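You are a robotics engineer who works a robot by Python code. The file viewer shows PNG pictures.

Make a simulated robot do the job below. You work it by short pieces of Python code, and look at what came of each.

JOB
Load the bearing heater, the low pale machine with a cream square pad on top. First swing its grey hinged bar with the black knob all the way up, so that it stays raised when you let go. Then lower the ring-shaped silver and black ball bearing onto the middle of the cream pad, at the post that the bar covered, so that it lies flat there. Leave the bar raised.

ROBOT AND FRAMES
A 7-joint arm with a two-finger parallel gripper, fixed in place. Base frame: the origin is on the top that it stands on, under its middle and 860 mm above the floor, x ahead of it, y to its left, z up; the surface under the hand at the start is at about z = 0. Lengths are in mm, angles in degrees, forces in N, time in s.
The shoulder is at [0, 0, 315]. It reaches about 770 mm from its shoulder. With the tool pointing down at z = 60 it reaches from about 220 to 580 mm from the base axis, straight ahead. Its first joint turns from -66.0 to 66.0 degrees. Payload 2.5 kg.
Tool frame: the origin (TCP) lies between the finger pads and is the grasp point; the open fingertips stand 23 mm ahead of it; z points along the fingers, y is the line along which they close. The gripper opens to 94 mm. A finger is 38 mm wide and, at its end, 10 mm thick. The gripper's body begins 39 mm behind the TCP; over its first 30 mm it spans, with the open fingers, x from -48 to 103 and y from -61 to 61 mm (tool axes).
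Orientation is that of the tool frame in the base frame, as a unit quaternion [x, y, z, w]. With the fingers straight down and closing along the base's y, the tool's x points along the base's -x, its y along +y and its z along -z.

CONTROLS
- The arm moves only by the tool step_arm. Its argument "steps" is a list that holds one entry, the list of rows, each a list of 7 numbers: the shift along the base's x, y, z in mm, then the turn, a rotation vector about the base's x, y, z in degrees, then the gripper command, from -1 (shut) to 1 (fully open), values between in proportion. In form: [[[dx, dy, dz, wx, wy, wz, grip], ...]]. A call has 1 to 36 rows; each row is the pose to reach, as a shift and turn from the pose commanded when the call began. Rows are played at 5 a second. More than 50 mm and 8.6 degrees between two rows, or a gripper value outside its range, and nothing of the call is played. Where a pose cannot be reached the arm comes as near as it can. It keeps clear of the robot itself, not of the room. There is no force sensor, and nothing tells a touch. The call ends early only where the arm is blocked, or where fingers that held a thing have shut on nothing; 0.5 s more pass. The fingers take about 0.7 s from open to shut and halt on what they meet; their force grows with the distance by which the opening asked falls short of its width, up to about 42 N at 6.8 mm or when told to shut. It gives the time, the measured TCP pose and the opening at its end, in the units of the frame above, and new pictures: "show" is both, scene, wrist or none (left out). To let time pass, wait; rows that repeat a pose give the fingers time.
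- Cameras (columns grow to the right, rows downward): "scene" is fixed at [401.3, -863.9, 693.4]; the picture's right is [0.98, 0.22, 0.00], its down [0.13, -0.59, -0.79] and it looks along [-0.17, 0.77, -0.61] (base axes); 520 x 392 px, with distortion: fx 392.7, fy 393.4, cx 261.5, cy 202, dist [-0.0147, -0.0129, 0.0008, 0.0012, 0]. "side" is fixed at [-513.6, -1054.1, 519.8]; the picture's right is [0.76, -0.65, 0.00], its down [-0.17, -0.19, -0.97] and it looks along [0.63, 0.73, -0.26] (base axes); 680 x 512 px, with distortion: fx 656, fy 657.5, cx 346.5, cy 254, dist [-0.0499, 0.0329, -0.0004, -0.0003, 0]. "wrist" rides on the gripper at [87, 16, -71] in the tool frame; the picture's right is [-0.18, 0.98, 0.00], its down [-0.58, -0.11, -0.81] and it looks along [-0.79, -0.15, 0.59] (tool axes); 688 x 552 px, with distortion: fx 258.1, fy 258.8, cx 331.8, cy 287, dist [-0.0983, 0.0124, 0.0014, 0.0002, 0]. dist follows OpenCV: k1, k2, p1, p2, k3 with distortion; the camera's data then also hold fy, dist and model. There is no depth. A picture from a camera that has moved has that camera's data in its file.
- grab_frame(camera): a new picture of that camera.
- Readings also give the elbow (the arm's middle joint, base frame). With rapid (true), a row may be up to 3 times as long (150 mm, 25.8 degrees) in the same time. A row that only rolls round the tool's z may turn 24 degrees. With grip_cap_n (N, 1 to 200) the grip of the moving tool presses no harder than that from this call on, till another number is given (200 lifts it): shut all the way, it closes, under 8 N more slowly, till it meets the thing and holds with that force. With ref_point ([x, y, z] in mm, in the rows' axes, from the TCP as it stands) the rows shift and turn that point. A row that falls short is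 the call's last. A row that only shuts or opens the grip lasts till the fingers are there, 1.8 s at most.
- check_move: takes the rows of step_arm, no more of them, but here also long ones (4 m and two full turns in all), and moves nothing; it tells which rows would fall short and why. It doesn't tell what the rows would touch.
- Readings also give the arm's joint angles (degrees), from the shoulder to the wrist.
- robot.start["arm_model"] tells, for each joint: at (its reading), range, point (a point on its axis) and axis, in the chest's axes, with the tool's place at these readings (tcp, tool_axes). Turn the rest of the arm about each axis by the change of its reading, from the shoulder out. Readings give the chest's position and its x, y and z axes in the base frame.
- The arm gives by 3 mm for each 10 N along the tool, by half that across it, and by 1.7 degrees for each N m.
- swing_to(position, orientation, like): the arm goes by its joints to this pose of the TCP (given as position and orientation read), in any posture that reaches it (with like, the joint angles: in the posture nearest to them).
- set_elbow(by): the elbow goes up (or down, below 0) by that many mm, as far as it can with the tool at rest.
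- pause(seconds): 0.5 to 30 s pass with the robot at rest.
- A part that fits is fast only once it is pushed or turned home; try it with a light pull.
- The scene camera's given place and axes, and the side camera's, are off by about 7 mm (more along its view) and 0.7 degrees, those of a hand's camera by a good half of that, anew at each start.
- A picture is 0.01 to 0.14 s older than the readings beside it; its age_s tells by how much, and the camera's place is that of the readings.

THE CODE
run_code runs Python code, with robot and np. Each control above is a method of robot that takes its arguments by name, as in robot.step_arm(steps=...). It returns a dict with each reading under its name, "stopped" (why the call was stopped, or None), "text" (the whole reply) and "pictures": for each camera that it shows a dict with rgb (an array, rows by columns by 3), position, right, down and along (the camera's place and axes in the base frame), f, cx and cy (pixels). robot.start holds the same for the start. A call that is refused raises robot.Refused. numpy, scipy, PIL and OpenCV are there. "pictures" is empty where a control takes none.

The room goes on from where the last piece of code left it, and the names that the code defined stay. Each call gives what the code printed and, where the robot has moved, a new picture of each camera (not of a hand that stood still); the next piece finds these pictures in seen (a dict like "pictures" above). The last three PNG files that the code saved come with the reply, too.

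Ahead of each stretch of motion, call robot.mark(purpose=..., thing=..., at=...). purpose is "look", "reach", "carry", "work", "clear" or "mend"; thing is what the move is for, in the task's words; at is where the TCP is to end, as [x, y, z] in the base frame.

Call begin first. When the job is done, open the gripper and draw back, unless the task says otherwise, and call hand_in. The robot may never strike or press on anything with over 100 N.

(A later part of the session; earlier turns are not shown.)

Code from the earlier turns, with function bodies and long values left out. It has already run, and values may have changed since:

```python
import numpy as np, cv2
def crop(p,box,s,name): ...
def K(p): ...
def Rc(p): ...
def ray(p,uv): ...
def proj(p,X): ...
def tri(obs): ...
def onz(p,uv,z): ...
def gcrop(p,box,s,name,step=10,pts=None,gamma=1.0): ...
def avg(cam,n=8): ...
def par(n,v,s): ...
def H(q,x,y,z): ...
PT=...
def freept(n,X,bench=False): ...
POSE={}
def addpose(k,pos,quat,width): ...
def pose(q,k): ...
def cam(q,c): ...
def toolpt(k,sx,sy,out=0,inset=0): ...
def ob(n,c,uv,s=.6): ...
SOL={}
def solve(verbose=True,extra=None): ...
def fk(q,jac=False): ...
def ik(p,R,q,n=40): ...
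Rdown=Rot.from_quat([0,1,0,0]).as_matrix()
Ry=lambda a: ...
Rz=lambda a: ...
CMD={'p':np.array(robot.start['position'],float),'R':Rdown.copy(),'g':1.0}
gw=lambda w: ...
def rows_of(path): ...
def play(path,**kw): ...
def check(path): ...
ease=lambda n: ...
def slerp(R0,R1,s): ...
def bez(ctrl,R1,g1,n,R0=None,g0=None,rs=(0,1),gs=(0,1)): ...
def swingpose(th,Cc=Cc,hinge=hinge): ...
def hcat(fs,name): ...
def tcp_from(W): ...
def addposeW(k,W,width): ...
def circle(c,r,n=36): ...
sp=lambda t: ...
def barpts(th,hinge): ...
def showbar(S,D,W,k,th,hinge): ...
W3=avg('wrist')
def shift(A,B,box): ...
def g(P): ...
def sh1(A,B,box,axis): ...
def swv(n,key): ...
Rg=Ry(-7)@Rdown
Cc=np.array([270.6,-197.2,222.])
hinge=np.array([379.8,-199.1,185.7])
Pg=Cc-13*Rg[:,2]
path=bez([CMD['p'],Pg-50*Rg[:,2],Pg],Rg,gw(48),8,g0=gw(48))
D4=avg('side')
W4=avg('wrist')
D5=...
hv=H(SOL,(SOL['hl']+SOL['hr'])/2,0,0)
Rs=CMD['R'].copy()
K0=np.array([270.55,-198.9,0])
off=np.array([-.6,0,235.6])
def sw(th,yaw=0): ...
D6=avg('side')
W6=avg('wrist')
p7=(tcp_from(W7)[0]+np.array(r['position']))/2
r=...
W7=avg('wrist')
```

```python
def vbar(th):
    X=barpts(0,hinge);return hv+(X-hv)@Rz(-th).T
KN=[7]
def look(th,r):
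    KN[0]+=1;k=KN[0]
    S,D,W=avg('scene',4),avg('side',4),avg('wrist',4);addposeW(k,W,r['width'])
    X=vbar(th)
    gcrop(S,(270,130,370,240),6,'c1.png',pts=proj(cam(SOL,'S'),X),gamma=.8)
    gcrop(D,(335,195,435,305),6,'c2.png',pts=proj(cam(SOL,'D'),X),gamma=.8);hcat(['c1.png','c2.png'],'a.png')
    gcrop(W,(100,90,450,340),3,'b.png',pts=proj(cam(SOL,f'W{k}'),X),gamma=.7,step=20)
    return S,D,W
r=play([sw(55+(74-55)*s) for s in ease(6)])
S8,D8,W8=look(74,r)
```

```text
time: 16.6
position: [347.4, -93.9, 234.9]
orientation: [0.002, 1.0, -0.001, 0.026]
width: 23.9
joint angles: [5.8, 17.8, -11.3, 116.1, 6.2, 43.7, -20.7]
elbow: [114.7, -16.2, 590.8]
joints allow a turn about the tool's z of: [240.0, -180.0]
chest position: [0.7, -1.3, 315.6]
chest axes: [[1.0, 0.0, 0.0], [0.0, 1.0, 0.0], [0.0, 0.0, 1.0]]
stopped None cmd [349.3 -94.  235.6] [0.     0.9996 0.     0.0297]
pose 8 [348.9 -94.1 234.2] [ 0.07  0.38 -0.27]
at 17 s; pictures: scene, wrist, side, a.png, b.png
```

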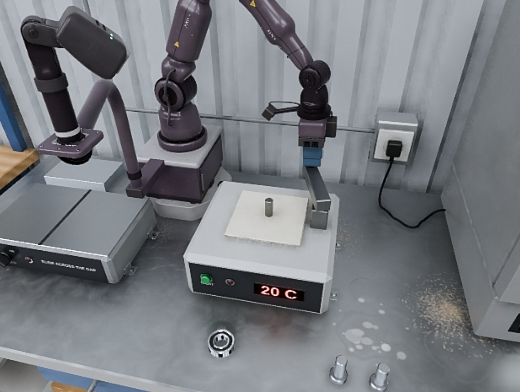

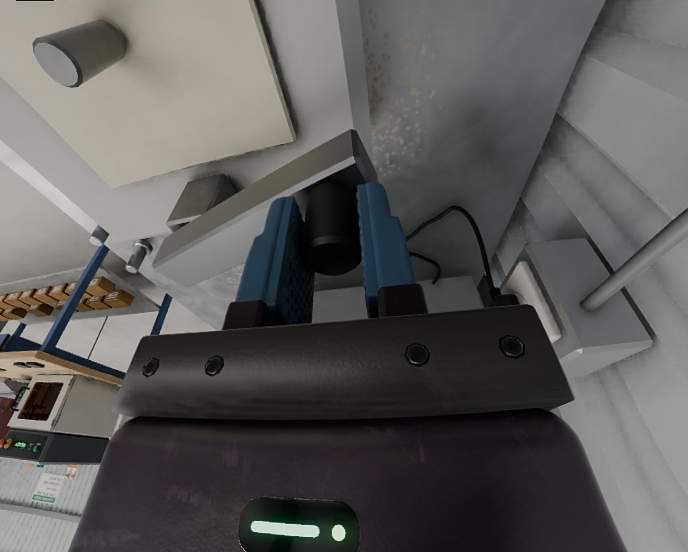

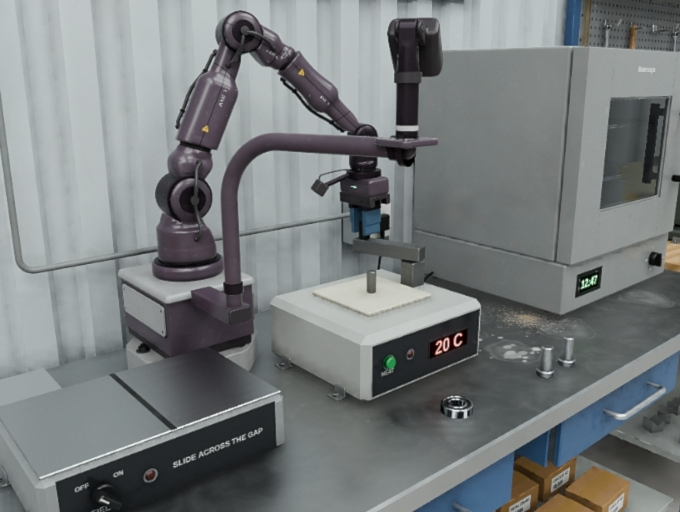

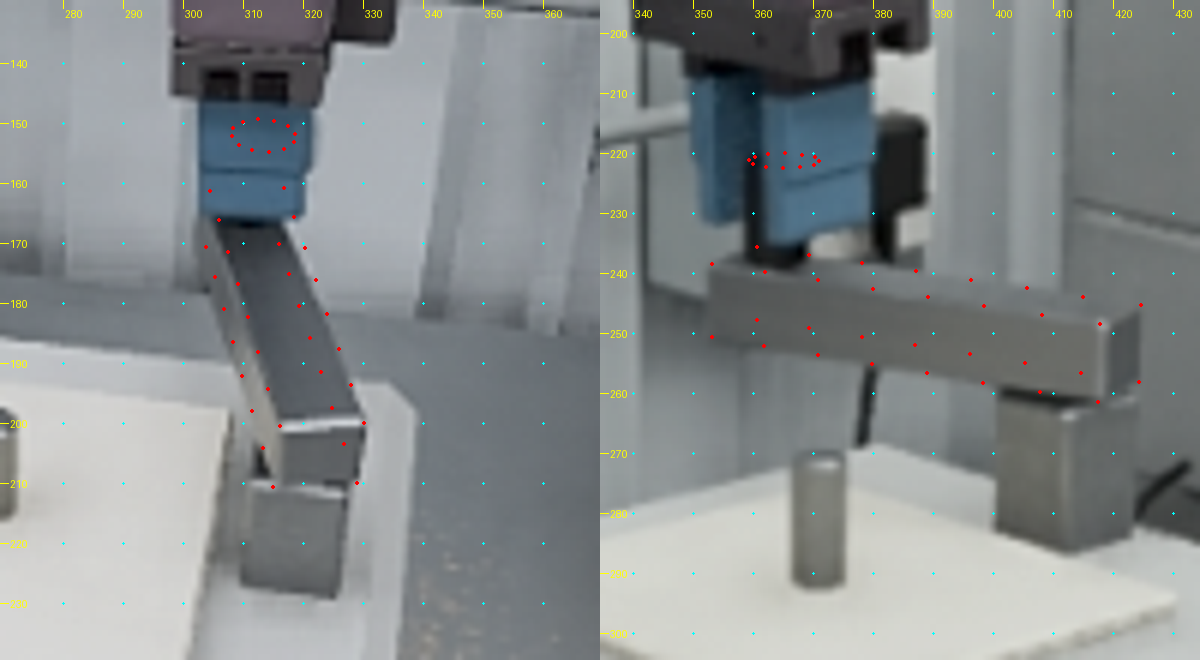

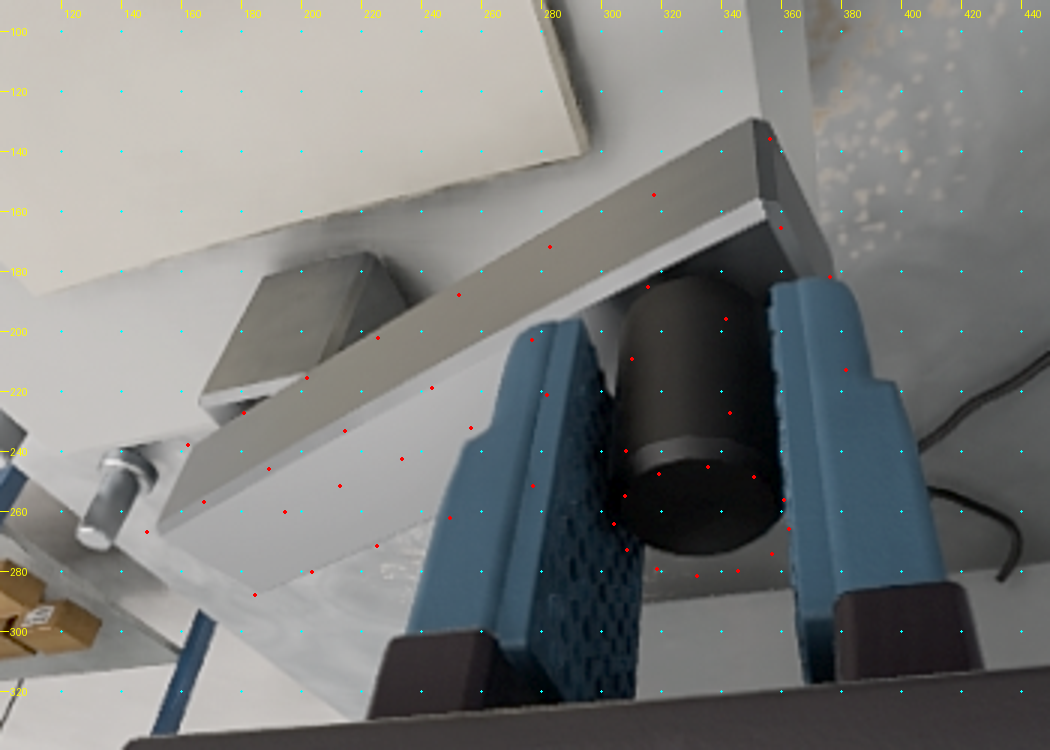

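```python
def knob_v(W):
    col=g(W)[200:300,328:338].mean(1);d=np.diff(col);return 200+int(np.argmax(d[20:88]))+20
print([knob_v(W) for W in(W6,W7,W8)])
th=74;yawf=lambda t:-max(0,t-84)
v0=knob_v(W8)
for t2 in(84,94,104,114):
    r=play([sw(t,yawf(t)) for t in th+(t2-th)*ease(4)]);th=t2
    Wn=robot.grab_frame(camera='wrist')['pictures']['wrist'];v=knob_v(Wn)
    give=CMD['p']-(tcp_from(Wn)[0]+np.array(r['position']))/2
    print('>>',th,v,give.round(1))
    if r['stopped'] or v0-v>=4 or np.linalg.norm(give[:2])>2.8: break
    v0=v
S9,D9,W9=look(th,r)
```

```text
[279, 278, 274]
time: 17.8
position: [365.9, -91.4, 235.3]
orientation: [0.001, 1.0, 0.0, 0.027]
width: 23.8
joint angles: [5.1, 20.3, -10.8, 112.2, 6.4, 45.0, -19.5]
elbow: [127.9, -16.0, 586.3]
joints allow a turn about the tool's z of: [240.0, -190.0]
chest position: [0.7, -1.3, 315.6]
chest axes: [[1.0, 0.0, 0.0], [0.0, 1.0, 0.0], [0.0, 0.0, 1.0]]
stopped None cmd [368.  -90.4 235.6] [0.     0.9996 0.     0.0297]
>> 84 283 [1.5 0.5 0.6]
time: 19.0
position: [384.8, -90.5, 236.2]
orientation: [0.085, 0.996, -0.002, 0.024]
width: 23.8
joint angles: [2.8, 23.2, -12.7, 108.0, 7.1, 46.8, -9.3]
elbow: [140.5, -14.7, 580.3]
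joints allow a turn about the tool's z of: [220.0, -200.0]
chest position: [0.7, -1.3, 315.6]
chest axes: [[1.0, 0.0, 0.0], [0.0, 1.0, 0.0], [0.0, 0.0, 1.0]]
stopped None cmd [387.1 -90.  235.6] [ 0.0871  0.9958 -0.0026  0.0296]
>> 94 272 [ 2.4  0.1 -0.1]
pose 9 [384.5 -89.8 235.1] [0.16 0.52 0.18]
at 19 s; pictures: scene, wrist, side, a.png, b.png
```

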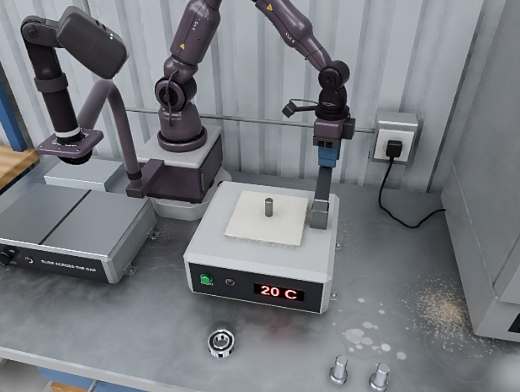

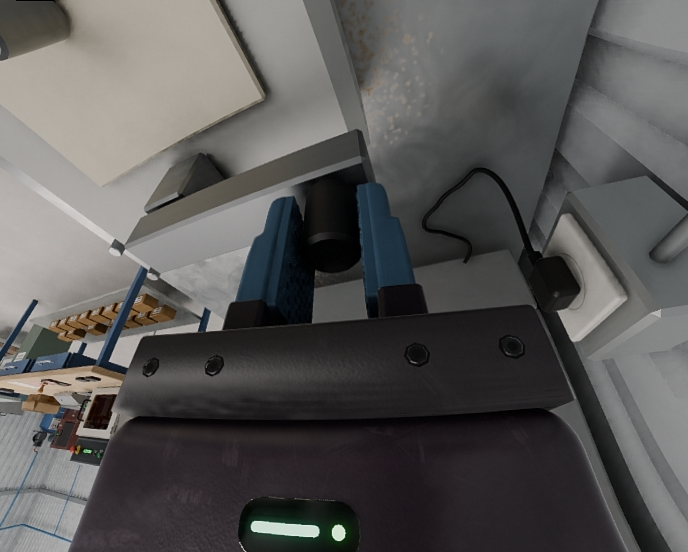

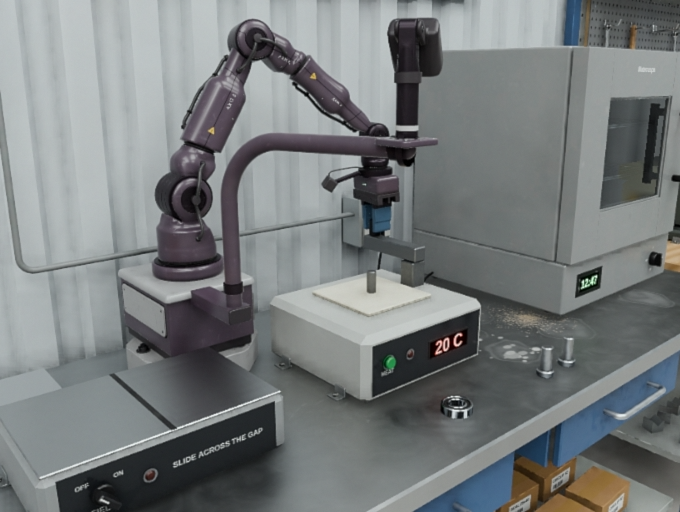

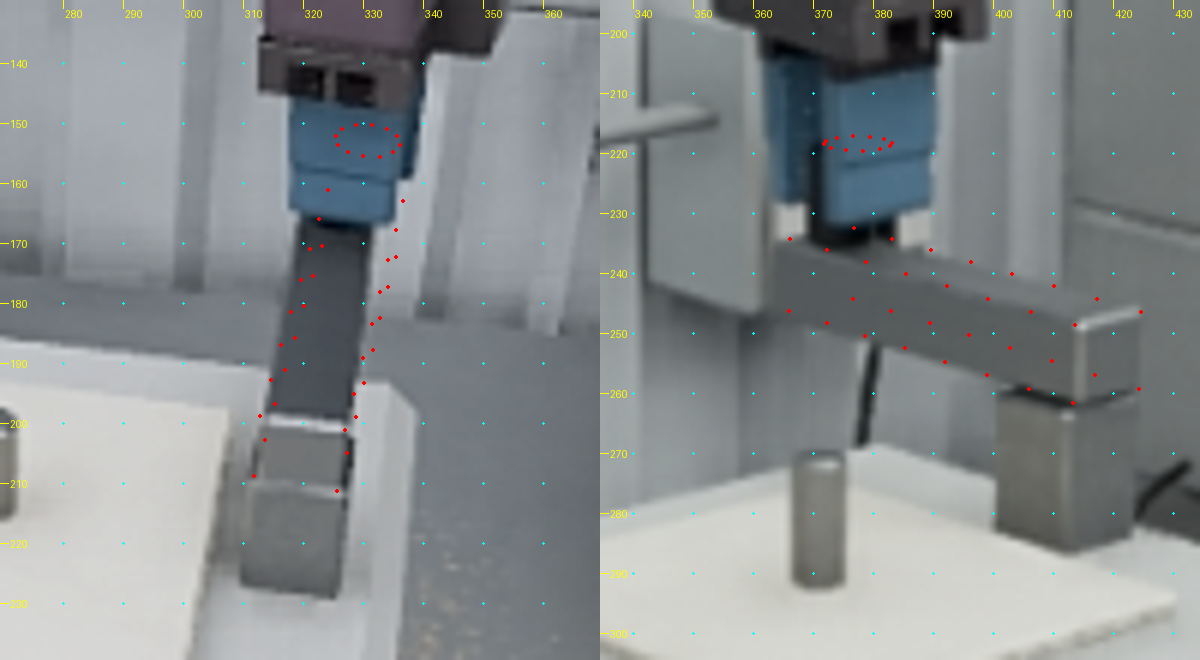

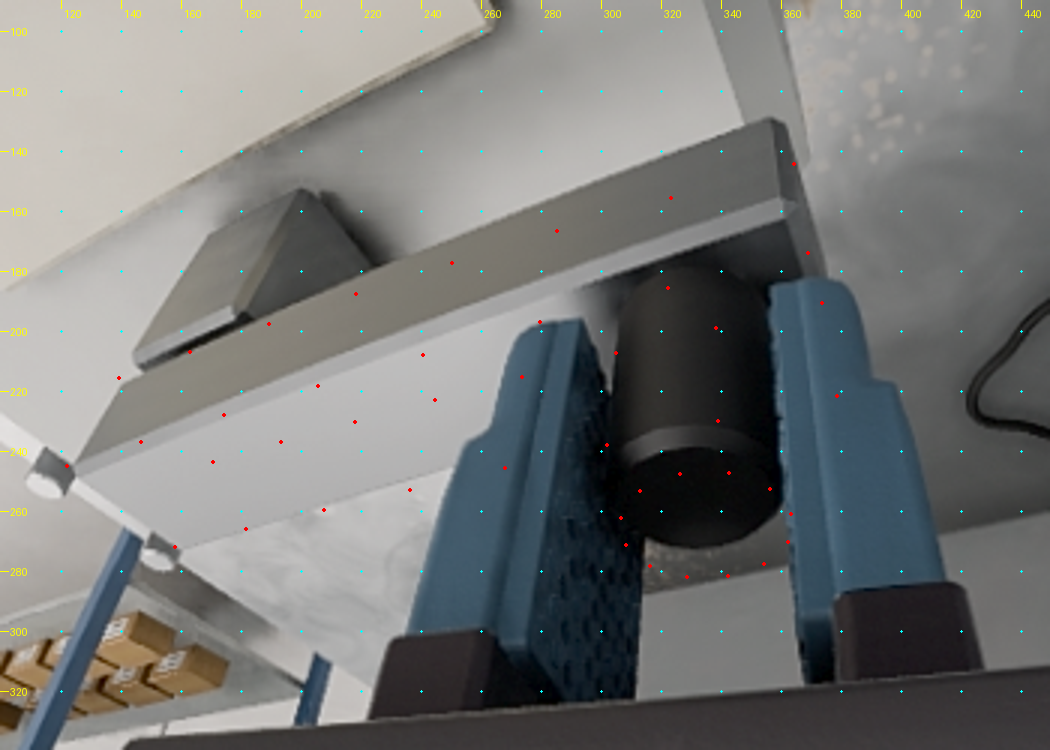

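```python
r=play([sw(t,yawf(t)) for t in (96,98)]);th=98
S10,D10,W10=look(90,r)
print(shift(S9,S10,(310,170,338,195)),shift(D9,D10,(356,236,400,256)),knob_v(W10))
```

```text
time: 19.8
position: [390.0, -91.4, 234.8]
orientation: [0.122, 0.992, -0.003, 0.023]
width: 23.9
joint angles: [2.1, 24.4, -13.6, 106.3, 7.4, 47.5, -5.3]
elbow: [147.1, -10.0, 576.0]
joints allow a turn about the tool's z of: [220.0, -210.0]
chest position: [0.7, -1.3, 315.6]
chest axes: [[1.0, 0.0, 0.0], [0.0, 1.0, 0.0], [0.0, 0.0, 1.0]]
stopped None cmd [394.6 -90.8 235.6] [ 0.1218  0.9921 -0.0036  0.0294]
pose 10 [391.6 -91.6 235. ] [ 0.16  0.62 -0.  ]
(0.999, array([ 0.03, -0.02], dtype=float32)) (0.993, array([ 0.05, -0.02], dtype=float32)) 263
at 20 s; pictures: scene, wrist, side, a.png, b.png
```

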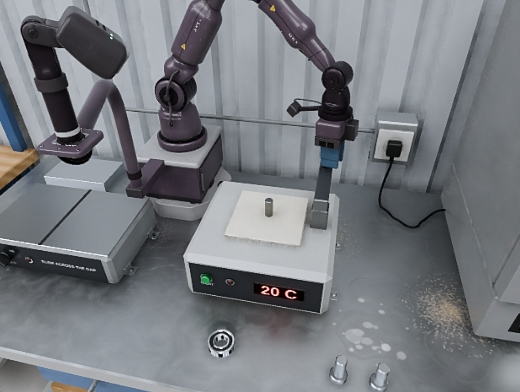

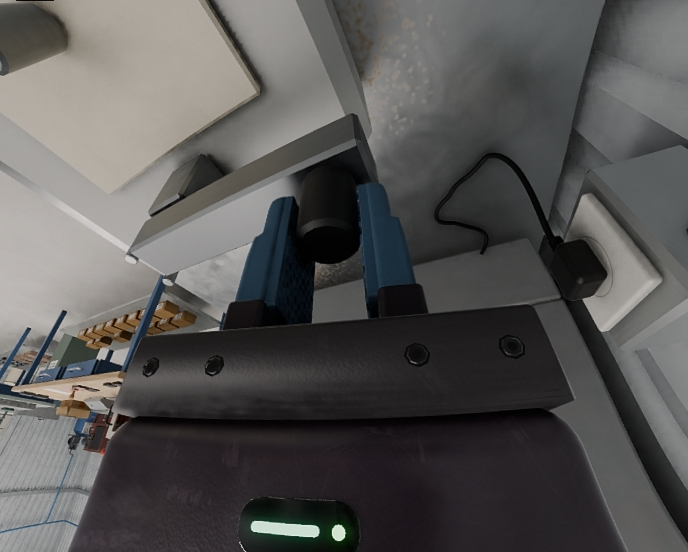

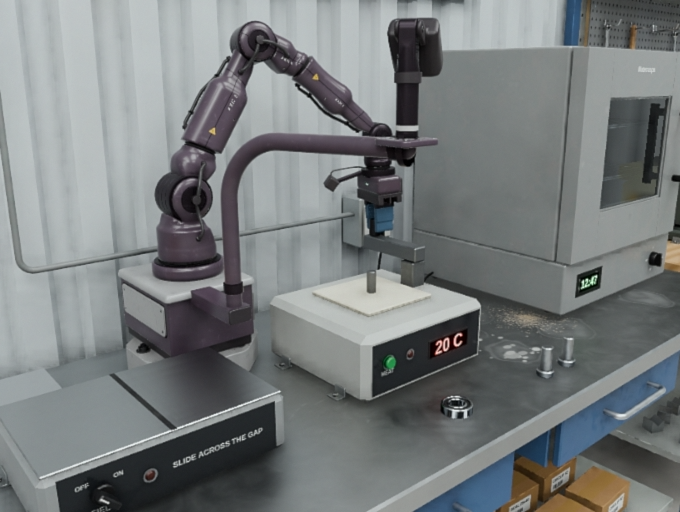

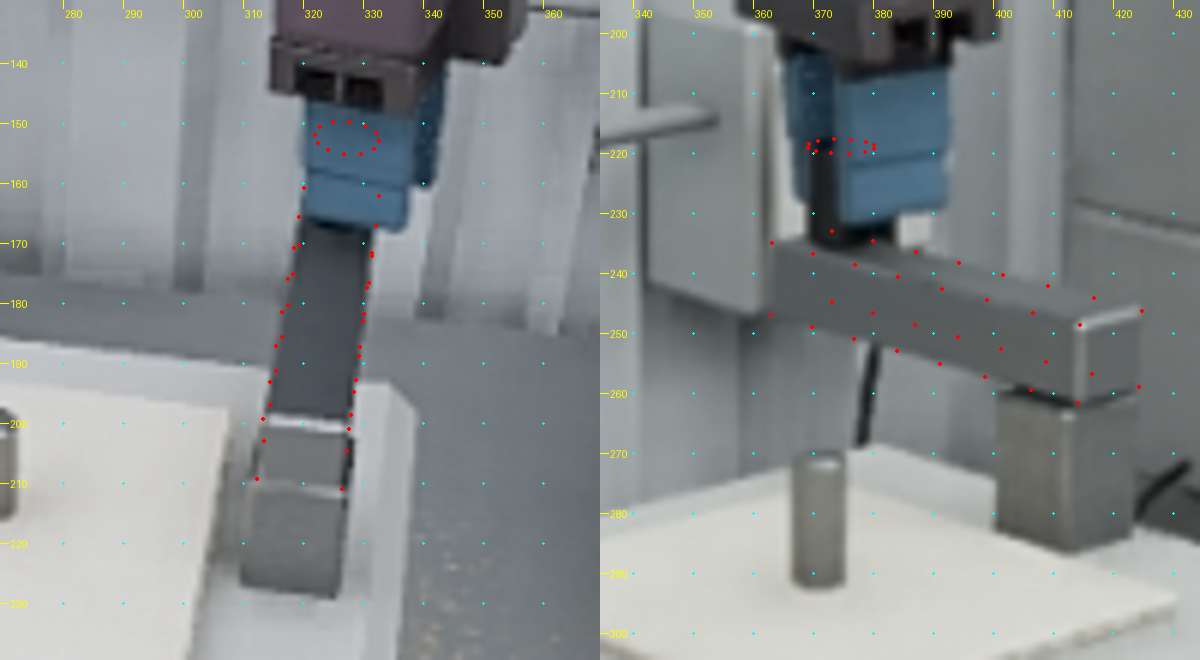

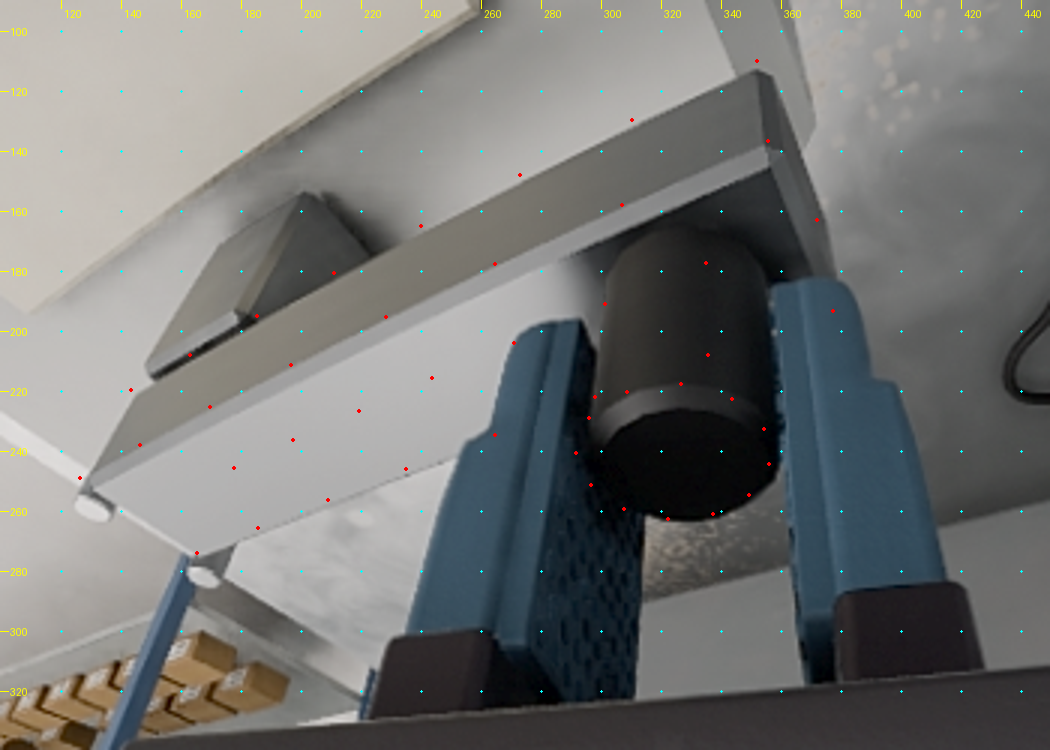

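```python
cS,cD=cam(SOL,'S'),cam(SOL,'D')
print('other machine corner',tri([(cS,(112,262)),(cD,(280.5,391.5))]),'button',tri([(cS,(205,280)),(cD,(391.5,363))]))
print('post top',tri([(cS,(268.7,200)),(cD,(371,271))]))
B=PT['bearing'](SOL);Pb=np.array([B[0],B[1],78.])
p0=CMD['p'].copy()
path=bez([p0,p0+[0,0,110],p0+[0,-20,130],[235,-440,300],[B[0],B[1],230],Pb],Rdown,gw(76),20,g0=gw(56),rs=(.1,.8),gs=(0,.5))
q=np.array(r['joint angles'])
prev=p0
for p,R,g_ in path:
    q,e=ik(p,R,q);pts=fk(q,True)[3];print(p.round(),round(np.linalg.norm(p-prev)),q.round(),pts[3].round(),pts[5].round());prev=p
check(path+[(np.array([B[0],B[1],26.]),Rdown,0)])
```

```text
other machine corner (array([ -37.5, -350.3,   78.1]), [6.8, 6.8]) button (array([ 171.1, -357.4,   68.2]), [0.1, 0.1])
post top (array([ 270.6, -199.1,  168.2]), [0.4, 0.4])
[395. -91. 239.] 4 [  2.  24. -14. 106.   7.  48.  -5.] [147. -11. 578.] [385. -88. 410.]
[395. -91. 250.] 11 [  2.  23. -14. 105.   7.  49.  -5.] [141. -11. 581.] [385. -89. 421.]
[394. -92. 268.] 18 [  2.  21. -14. 104.   6.  52.  -4.] [133. -10. 585.] [384. -90. 439.]
[392. -99. 291.] 24 [  2.  19. -15. 102.   6.  56.  -5.] [123. -11. 590.] [382. -96. 462.]
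[ 384. -118.  313.] 30 [  4.  17. -15. 100.   6.  60.  -9.] [113. -16. 594.] [ 375. -116.  483.]
[ 370. -149.  323.] 35 [  8.  16. -17.  99.   6.  62. -15.] [107. -23. 596.] [ 362. -148.  493.]
[ 354. -186.  324.] 40 [ 13.  17. -18.  99.   7.  63. -23.] [106. -33. 595.] [ 347. -184.  495.]
[ 336. -225.  319.] 43 [ 18.  18. -20.  98.   8.  63. -31.] [109. -45. 592.] [ 330. -223.  490.]
[ 317. -265.  310.] 45 [ 24.  21. -21.  96.   9.  63. -40.] [116. -61. 586.] [ 312. -264.  481.]
[ 298. -305.  297.] 47 [ 29.  25. -21.  94.  11.  62. -48.] [124. -81. 577.] [ 294. -305.  468.]
[ 280. -344.  279.] 47 [ 35.  29. -22.  91.  13.  62. -56.] [ 132. -106.  564.] [ 277. -344.  450.]
[ 262. -380.  257.] 45 [ 41.  34. -21.  87.  14.  61. -63.] [ 138. -132.  548.] [ 260. -379.  428.]
[ 248. -410.  229.] 43 [ 45.  40. -21.  83.  16.  60. -68.] [ 143. -157.  528.] [ 247. -409.  400.]
[ 237. -431.  197.] 40 [ 48.  45. -20.  80.  17.  58. -72.] [ 147. -179.  507.] [ 237. -431.  368.]
[ 231. -443.  165.] 35 [ 50.  50. -19.  78.  18.  55. -74.] [ 150. -196.  488.] [ 231. -443.  336.]
[ 228. -448.  135.] 30 [ 51.  54. -19.  77.  19.  52. -75.] [ 154. -207.  470.] [ 228. -448.  306.]
[ 227. -450.  110.] 24 [ 52.  57. -18.  76.  20.  50. -75.] [ 157. -215.  456.] [ 227. -450.  281.]
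[ 227. -450.   93.] 18 [ 52.  59. -18.  76.  21.  48. -76.] [ 159. -220.  446.] [ 227. -450.  264.]
[ 227. -450.   82.] 11 [ 53.  61. -17.  75.  21.  47. -76.] [ 160. -223.  439.] [ 227. -450.  253.]
[ 227. -450.   78.] 4 [ 53.  61. -17.  75.  21.  47. -76.] [ 161. -224.  436.] [ 227. -450.  249.]
every row is in reach
at 20 s; pictures: scene, wrist, side
```

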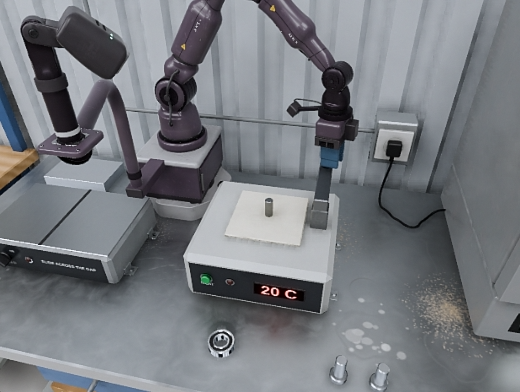

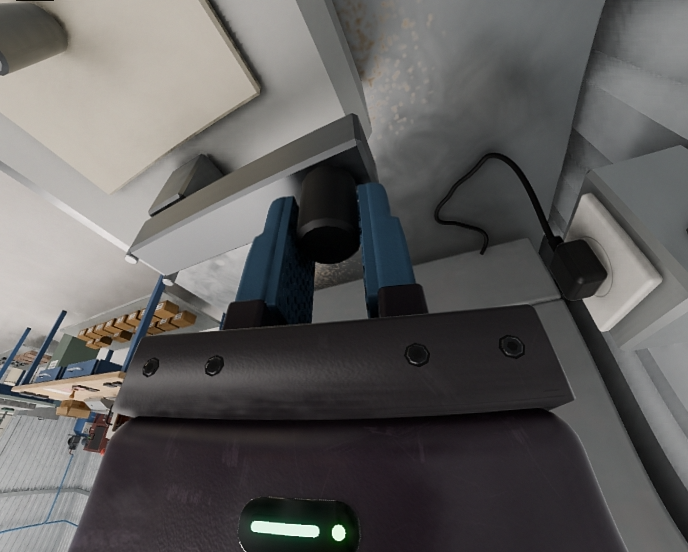

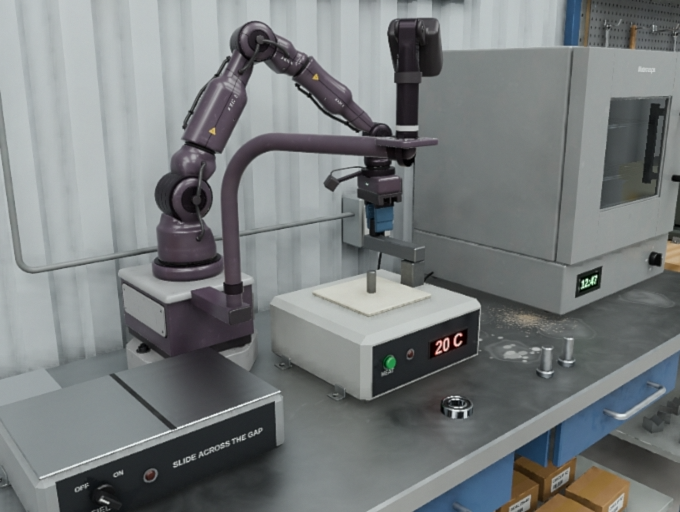

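```python
robot.mark(purpose='clear',thing='black knob of the hinged bar',at=p0.round(1).tolist())
r=play([(p0,CMD['R'],gw(56))])
path=bez([p0,p0+[0,0,90],p0+[0,-20,85],[235,-440,265],[B[0],B[1],215],Pb],Rdown,gw(76),19,rs=(.1,.8),gs=(0,.5))
if r['width']>45:
    robot.mark(purpose='reach',thing='ball bearing',at=[round(B[0],1),round(B[1],1),26.5])
    r=play(path)
S11,D11,W11=avg('scene'),avg('side'),avg('wrist');addposeW(11,W11,r['width'])
c11=cam(SOL,'W11')
gcrop(W11,(240,90,420,270),6,'a.png',pts=proj(c11,np.r_[circle(B,26),circle(B,12.5),circle(B-[0,0,B[2]],26)]))
X=[PT['f11'+n](SOL) for n in('a','b','c','d','oa','ob')]
gcrop(S11,(185,285,260,370),7,'c1.png',pts=proj(cS,X),gamma=.7)
gcrop(D11,(415,345,500,430),7,'c2.png',pts=proj(cD,X),gamma=.7);hcat(['c1.png','c2.png'],'b.png')
print('bar',shift(S10,S11,(310,172,338,195)),shift(D10,D11,(356,238,400,256)))
```

```text
time: 20.3
position: [394.9, -92.5, 235.8]
orientation: [0.123, 0.992, -0.003, 0.028]
width: 55.9
joint angles: [2.2, 24.7, -13.4, 105.7, 7.8, 47.5, -5.4]
elbow: [148.2, -13.5, 577.8]
joints allow a turn about the tool's z of: [220.0, -210.0]
chest position: [0.7, -1.3, 315.6]
chest axes: [[1.0, 0.0, 0.0], [0.0, 1.0, 0.0], [0.0, 0.0, 1.0]]
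stopped None cmd [394.6 -90.8 235.6] [ 0.1218  0.9921 -0.0036  0.0294]
time: 24.4
position: [227.2, -450.3, 77.6]
orientation: [-0.001, 1.0, 0.002, -0.002]
width: 76.8
joint angles: [54.2, 61.2, -15.0, 74.7, 18.0, 46.7, -74.4]
elbow: [156.8, -228.7, 434.5]
joints allow a turn about the tool's z of: [270.0, -110.0]
chest position: [0.7, -1.3, 315.6]
chest axes: [[1.0, 0.0, 0.0], [0.0, 1.0, 0.0], [0.0, 0.0, 1.0]]
stopped None cmd [ 227.1 -450.4   78. ] [-0.  1.  0. -0.]
pose 11 [ 227.7 -451.3   77.1] [0.18 0.08 0.17]
bar (0.973, array([0.04, 0.06], dtype=float32)) (0.929, array([-0.02,  0.21], dtype=float32))
at 24 s; pictures: scene, wrist, side, a.png, b.png
```

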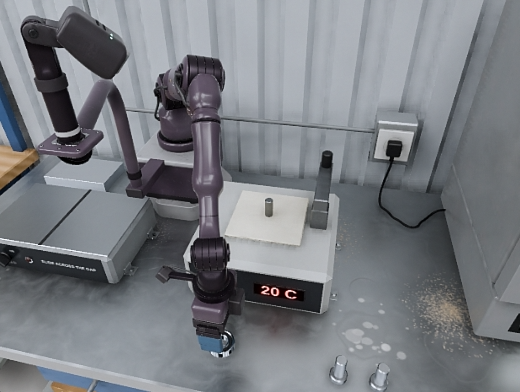

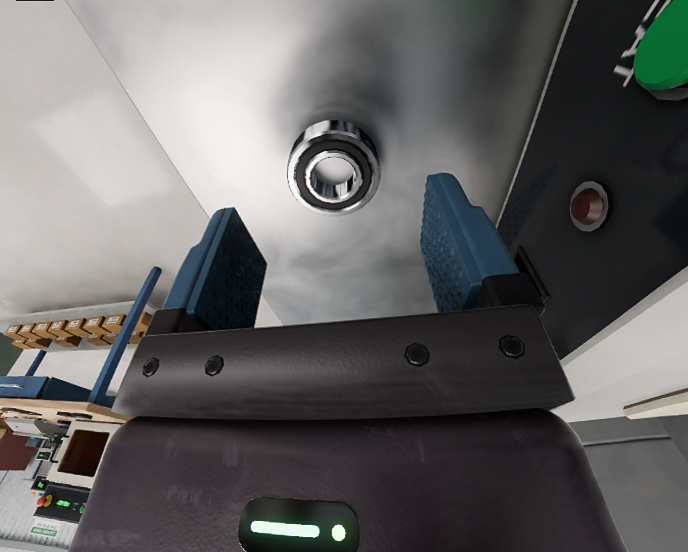

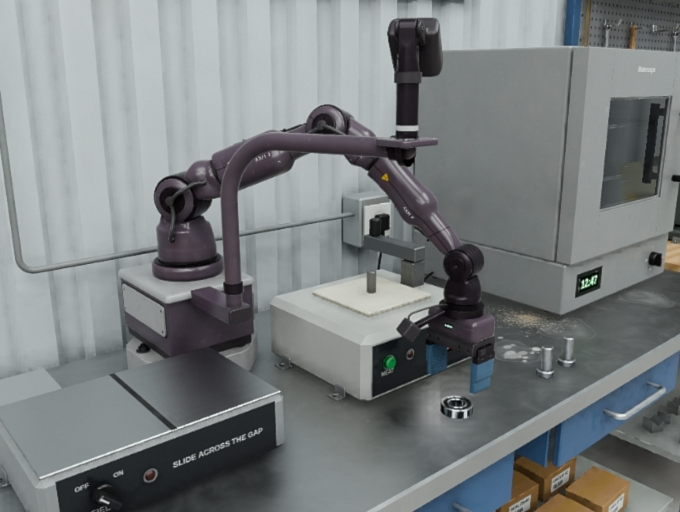

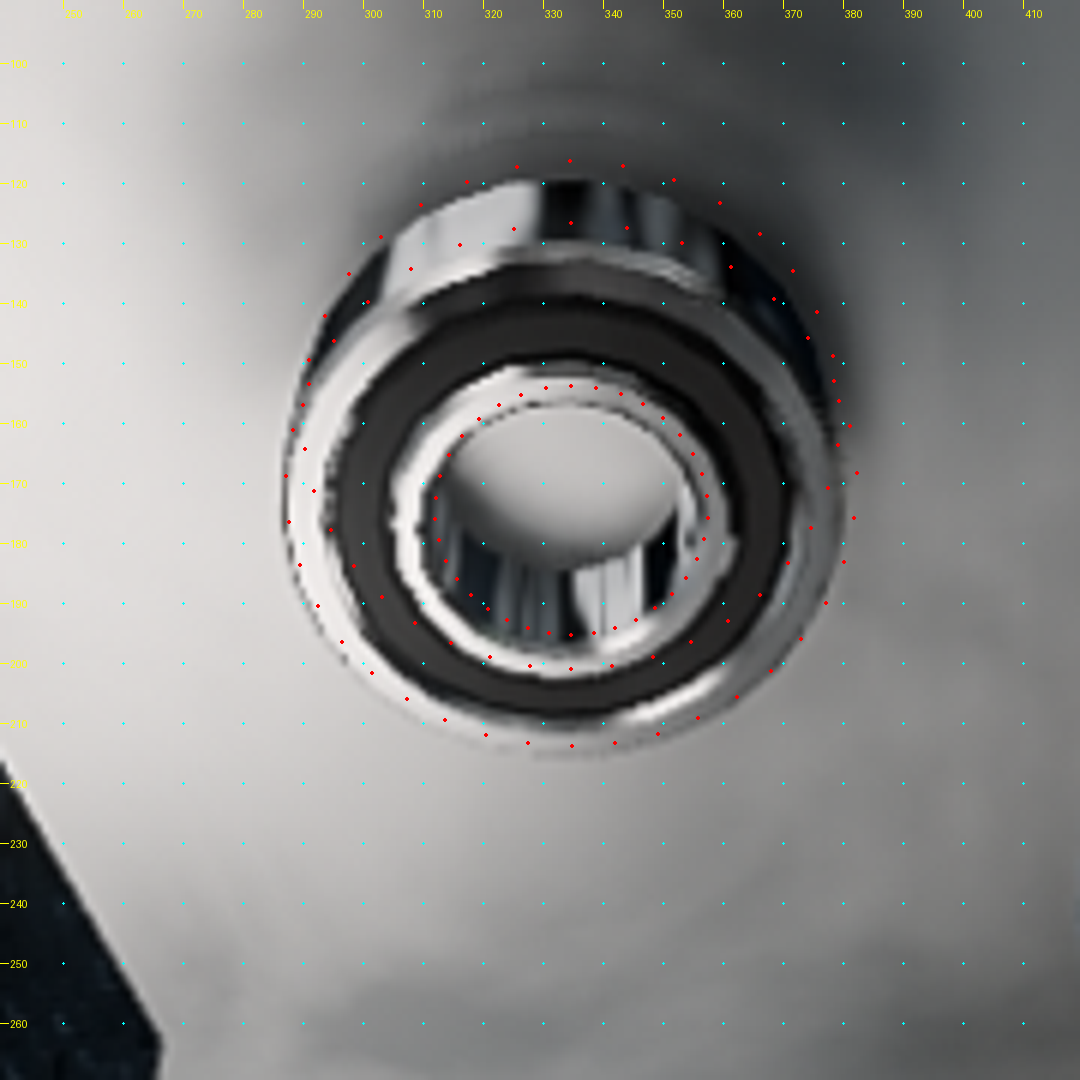

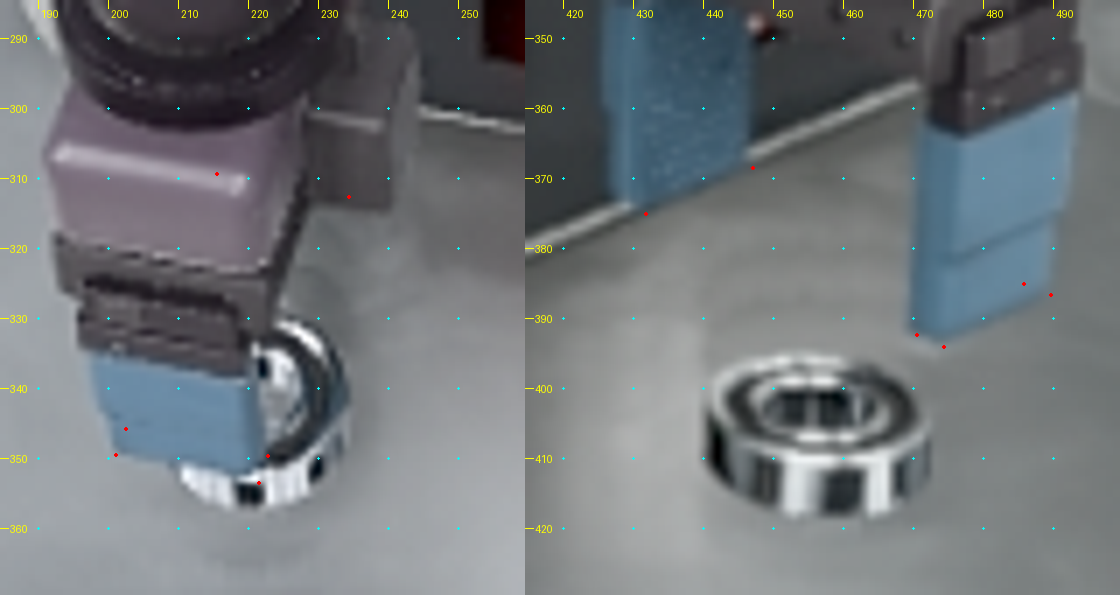

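```python
ob('bearing','W11',proj(c11,B)[0]+[-1.3,2.6],.7)
ob('f11c','D',(431.3,374.5));ob('f11d','D',(447,368));ob('f11a','D',(469.4,391.7));ob('f11ob','D',(489.4,385.7));ob('f11oa','S',(201,349.2));ob('f11ob','S',(221.5,352.7))
ob('lamp','W11',(588.5,206),4)
sd=solve(False)
B=PT['bearing'](SOL);print(B,SOL['bench'],sd['Bz'],sd['bench'],pose(SOL,11)[0],'post',SOL['px'],SOL['py'],SOL['pz'])
dlt=pose(SOL,11)[0]-CMD['p'];print(dlt)
Pgb=np.array([B[0]-dlt[0],B[1]-dlt[1],26.5]);print(Pgb)
assert np.linalg.norm(Pgb[:2]-CMD['p'][:2])<4 and abs(SOL['bench'])<1.5
robot.mark(purpose='reach',thing='ball bearing',at=Pgb.round(1).tolist())
r=play(bez([CMD['p'],Pgb],Rdown,gw(70),5)+[(Pgb,Rdown,-1)],grip_cap_n=30)
S12,D12,W12=avg('scene'),avg('side'),avg('wrist');addposeW(12,W12,r['width'])
c12=cam(SOL,'W12')
gcrop(W12,(230,130,450,320),5,'a.png',pts=proj(c12,np.r_[circle(B,26),circle(B,12.5),circle(B-[0,0,B[2]],26)]))
gcrop(D12,(415,355,500,440),9,'b.png',gamma=.7)
```

```text
[ 228.06713379 -451.08469506   13.46319891] -0.5534931530105365 1.0741965881605515 0.968871498523837 [ 227.49741291 -451.12707006   77.20503425] post 270.66696862481894 -199.05106552703285 126.40073580686708
[ 0.37397635 -0.77350461 -0.79496575]
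[ 227.69315744 -450.31119045   26.5       ]
time: 26.7
position: [228.2, -452.1, 26.6]
orientation: [-0.001, 1.0, 0.0, -0.002]
width: 49.9
joint angles: [55.1, 68.3, -13.5, 71.6, 18.5, 42.3, -74.4]
elbow: [159.4, -240.6, 400.2]
joints allow a turn about the tool's z of: [270.0, -110.0]
chest position: [0.7, -1.3, 315.6]
chest axes: [[1.0, 0.0, 0.0], [0.0, 1.0, 0.0], [0.0, 0.0, 1.0]]
stopped None cmd [ 227.7 -450.3   26.5] [0. 1. 0. 0.]
pose 12 [ 228.2 -449.9   25.7] [0.13 0.05 0.13]
at 27 s; pictures: scene, wrist, side, a.png, b.png
```

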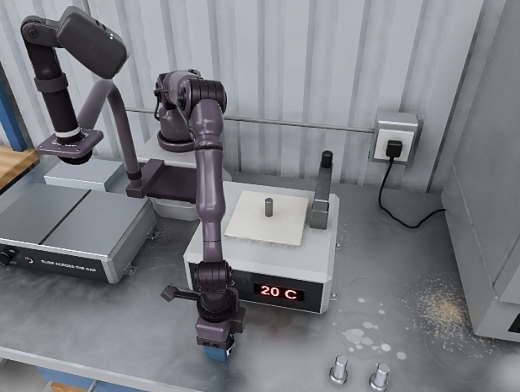

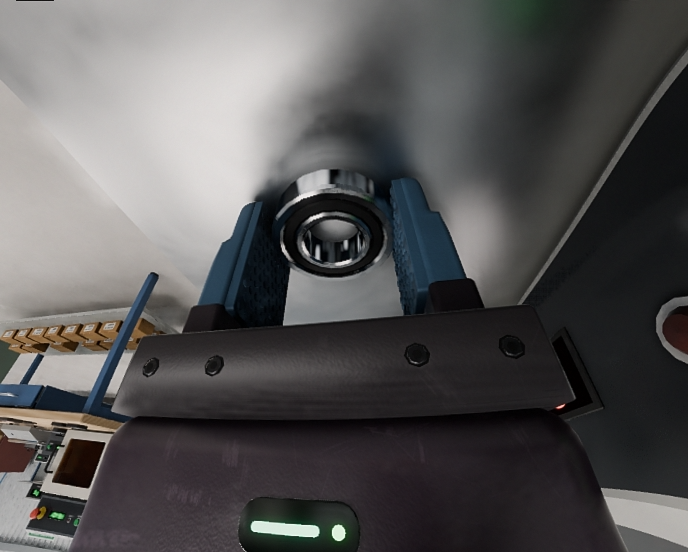

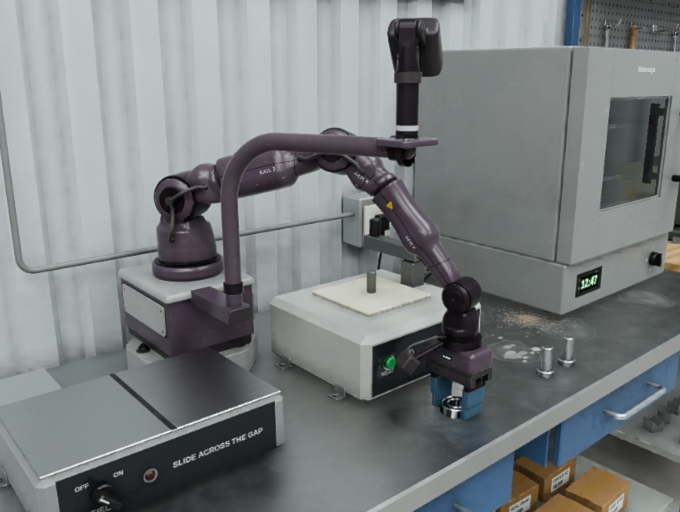

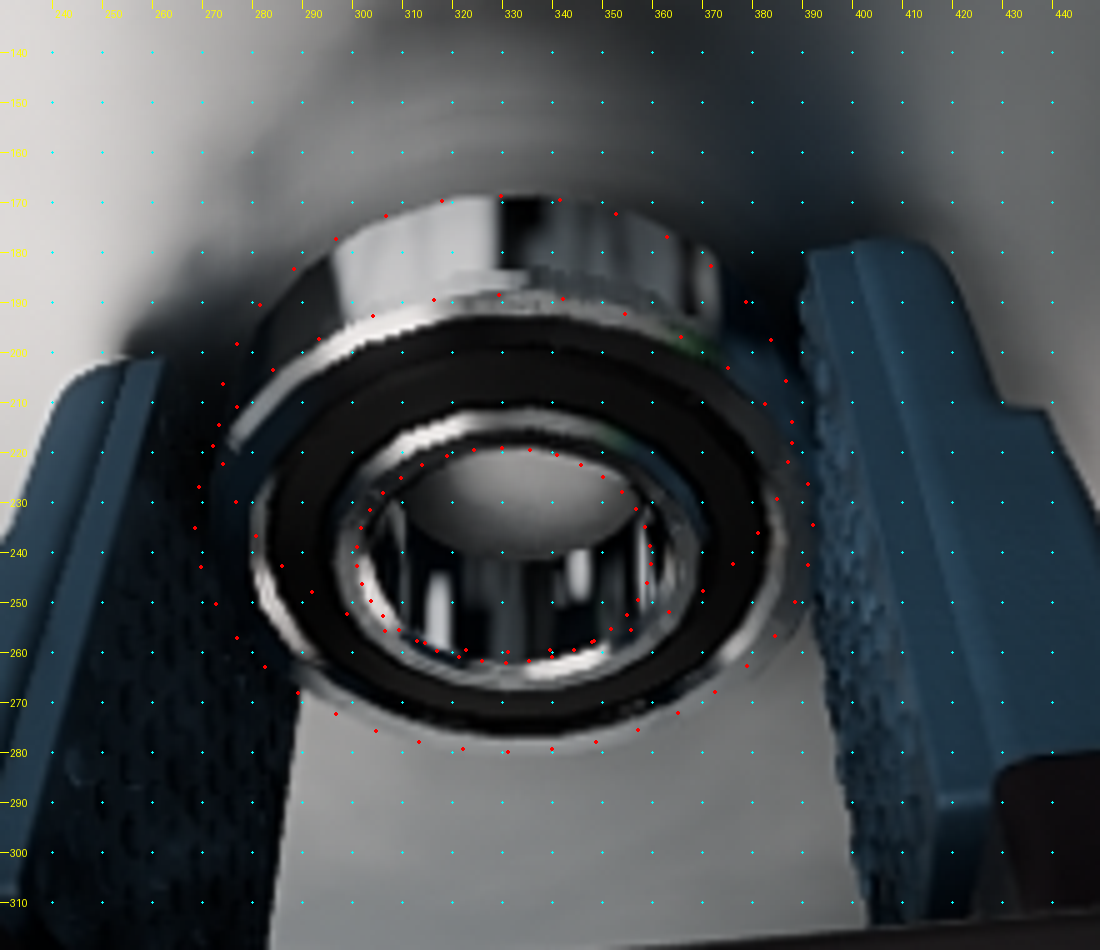

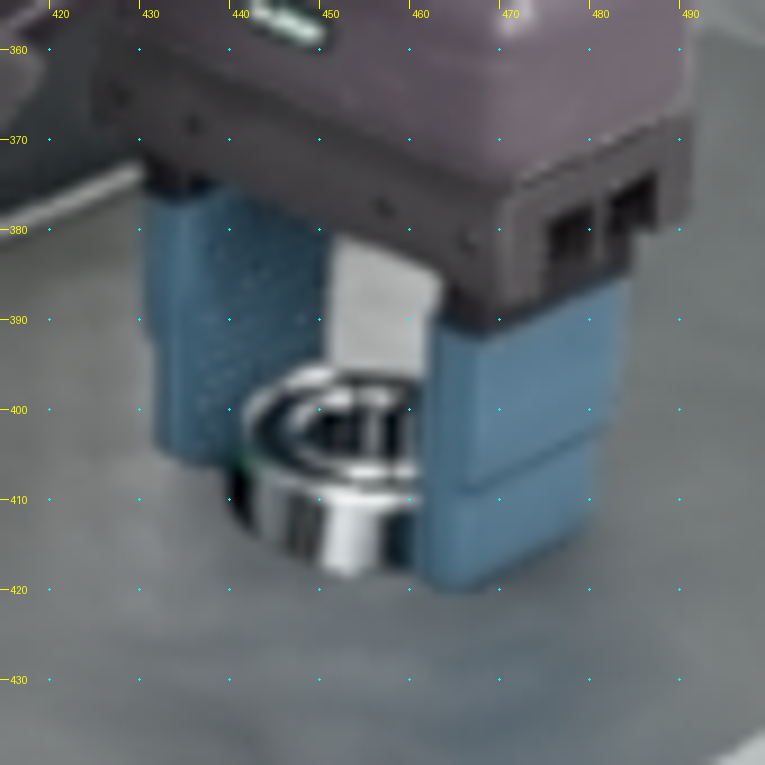

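```python
Pp=np.array([SOL['px']-.3,SOL['py'],206.])
p0=CMD['p'].copy()
path=bez([p0,p0+[0,0,150],p0+[0,0,240],Pp+[-5,-40,40],Pp],Rdown,-1,18)
print(np.array([p for p,_,_ in path]).round())
assert all(p[2]>175 for p,_,_ in path if p[1]>-410)
robot.mark(purpose='carry',thing='ball bearing',at=[round(Pp[0],1),round(Pp[1],1),153.])
r=play(path)
S13,D13,W13=avg('scene'),avg('side'),avg('wrist');addposeW(13,W13,r['width'])
c13=cam(SOL,'W13');p13=POSE[13][0]
post=lambda z:np.array([SOL['px'],SOL['py'],z])
gcrop(W13,(240,100,430,300),5,'a.png',pts=proj(c13,np.r_[circle(p13-[0,0,12.2],26),circle(p13-[0,0,12.2],12.5),circle(post(SOL['pz']),8.6,18),circle(post(168.5),8.6,18)]),gamma=.7)
gcrop(D13,(340,230,405,300),9,'c1.png',gamma=.7);gcrop(S13,(240,160,300,230),9,'c2.png',gamma=.7);hcat(['c1.png','c2.png'],'b.png')
```

```text
[[ 228. -450.   30.]
 [ 228. -450.   39.]
 [ 228. -450.   54.]
 [ 228. -450.   75.]
 [ 228. -448.  100.]
 [ 229. -445.  129.]
 [ 230. -436.  161.]
 [ 233. -419.  191.]
 [ 238. -393.  214.]
 [ 243. -361.  228.]
 [ 249. -327.  234.]
 [ 255. -295.  235.]
 [ 260. -266.  232.]
 [ 264. -242.  226.]
 [ 267. -222.  220.]
 [ 269. -209.  213.]
 [ 270. -201.  208.]
 [ 270. -199.  206.]]
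time: 30.6
position: [270.8, -199.1, 205.0]
orientation: [-0.001, 1.0, 0.0, -0.002]
width: 49.9
joint angles: [23.2, 19.5, -15.0, 121.3, 7.4, 40.2, -43.3]
elbow: [110.1, -56.2, 588.0]
joints allow a turn about the tool's z of: [260.0, -150.0]
chest position: [0.7, -1.3, 315.6]
chest axes: [[1.0, 0.0, 0.0], [0.0, 1.0, 0.0], [0.0, 0.0, 1.0]]
stopped None cmd [ 270.4 -199.1  206. ] [0. 1. 0. 0.]
pose 13 [ 270.7 -199.6  205.6] [0.04 0.09 0.17]
at 31 s; pictures: scene, wrist, side, a.png, b.png
```

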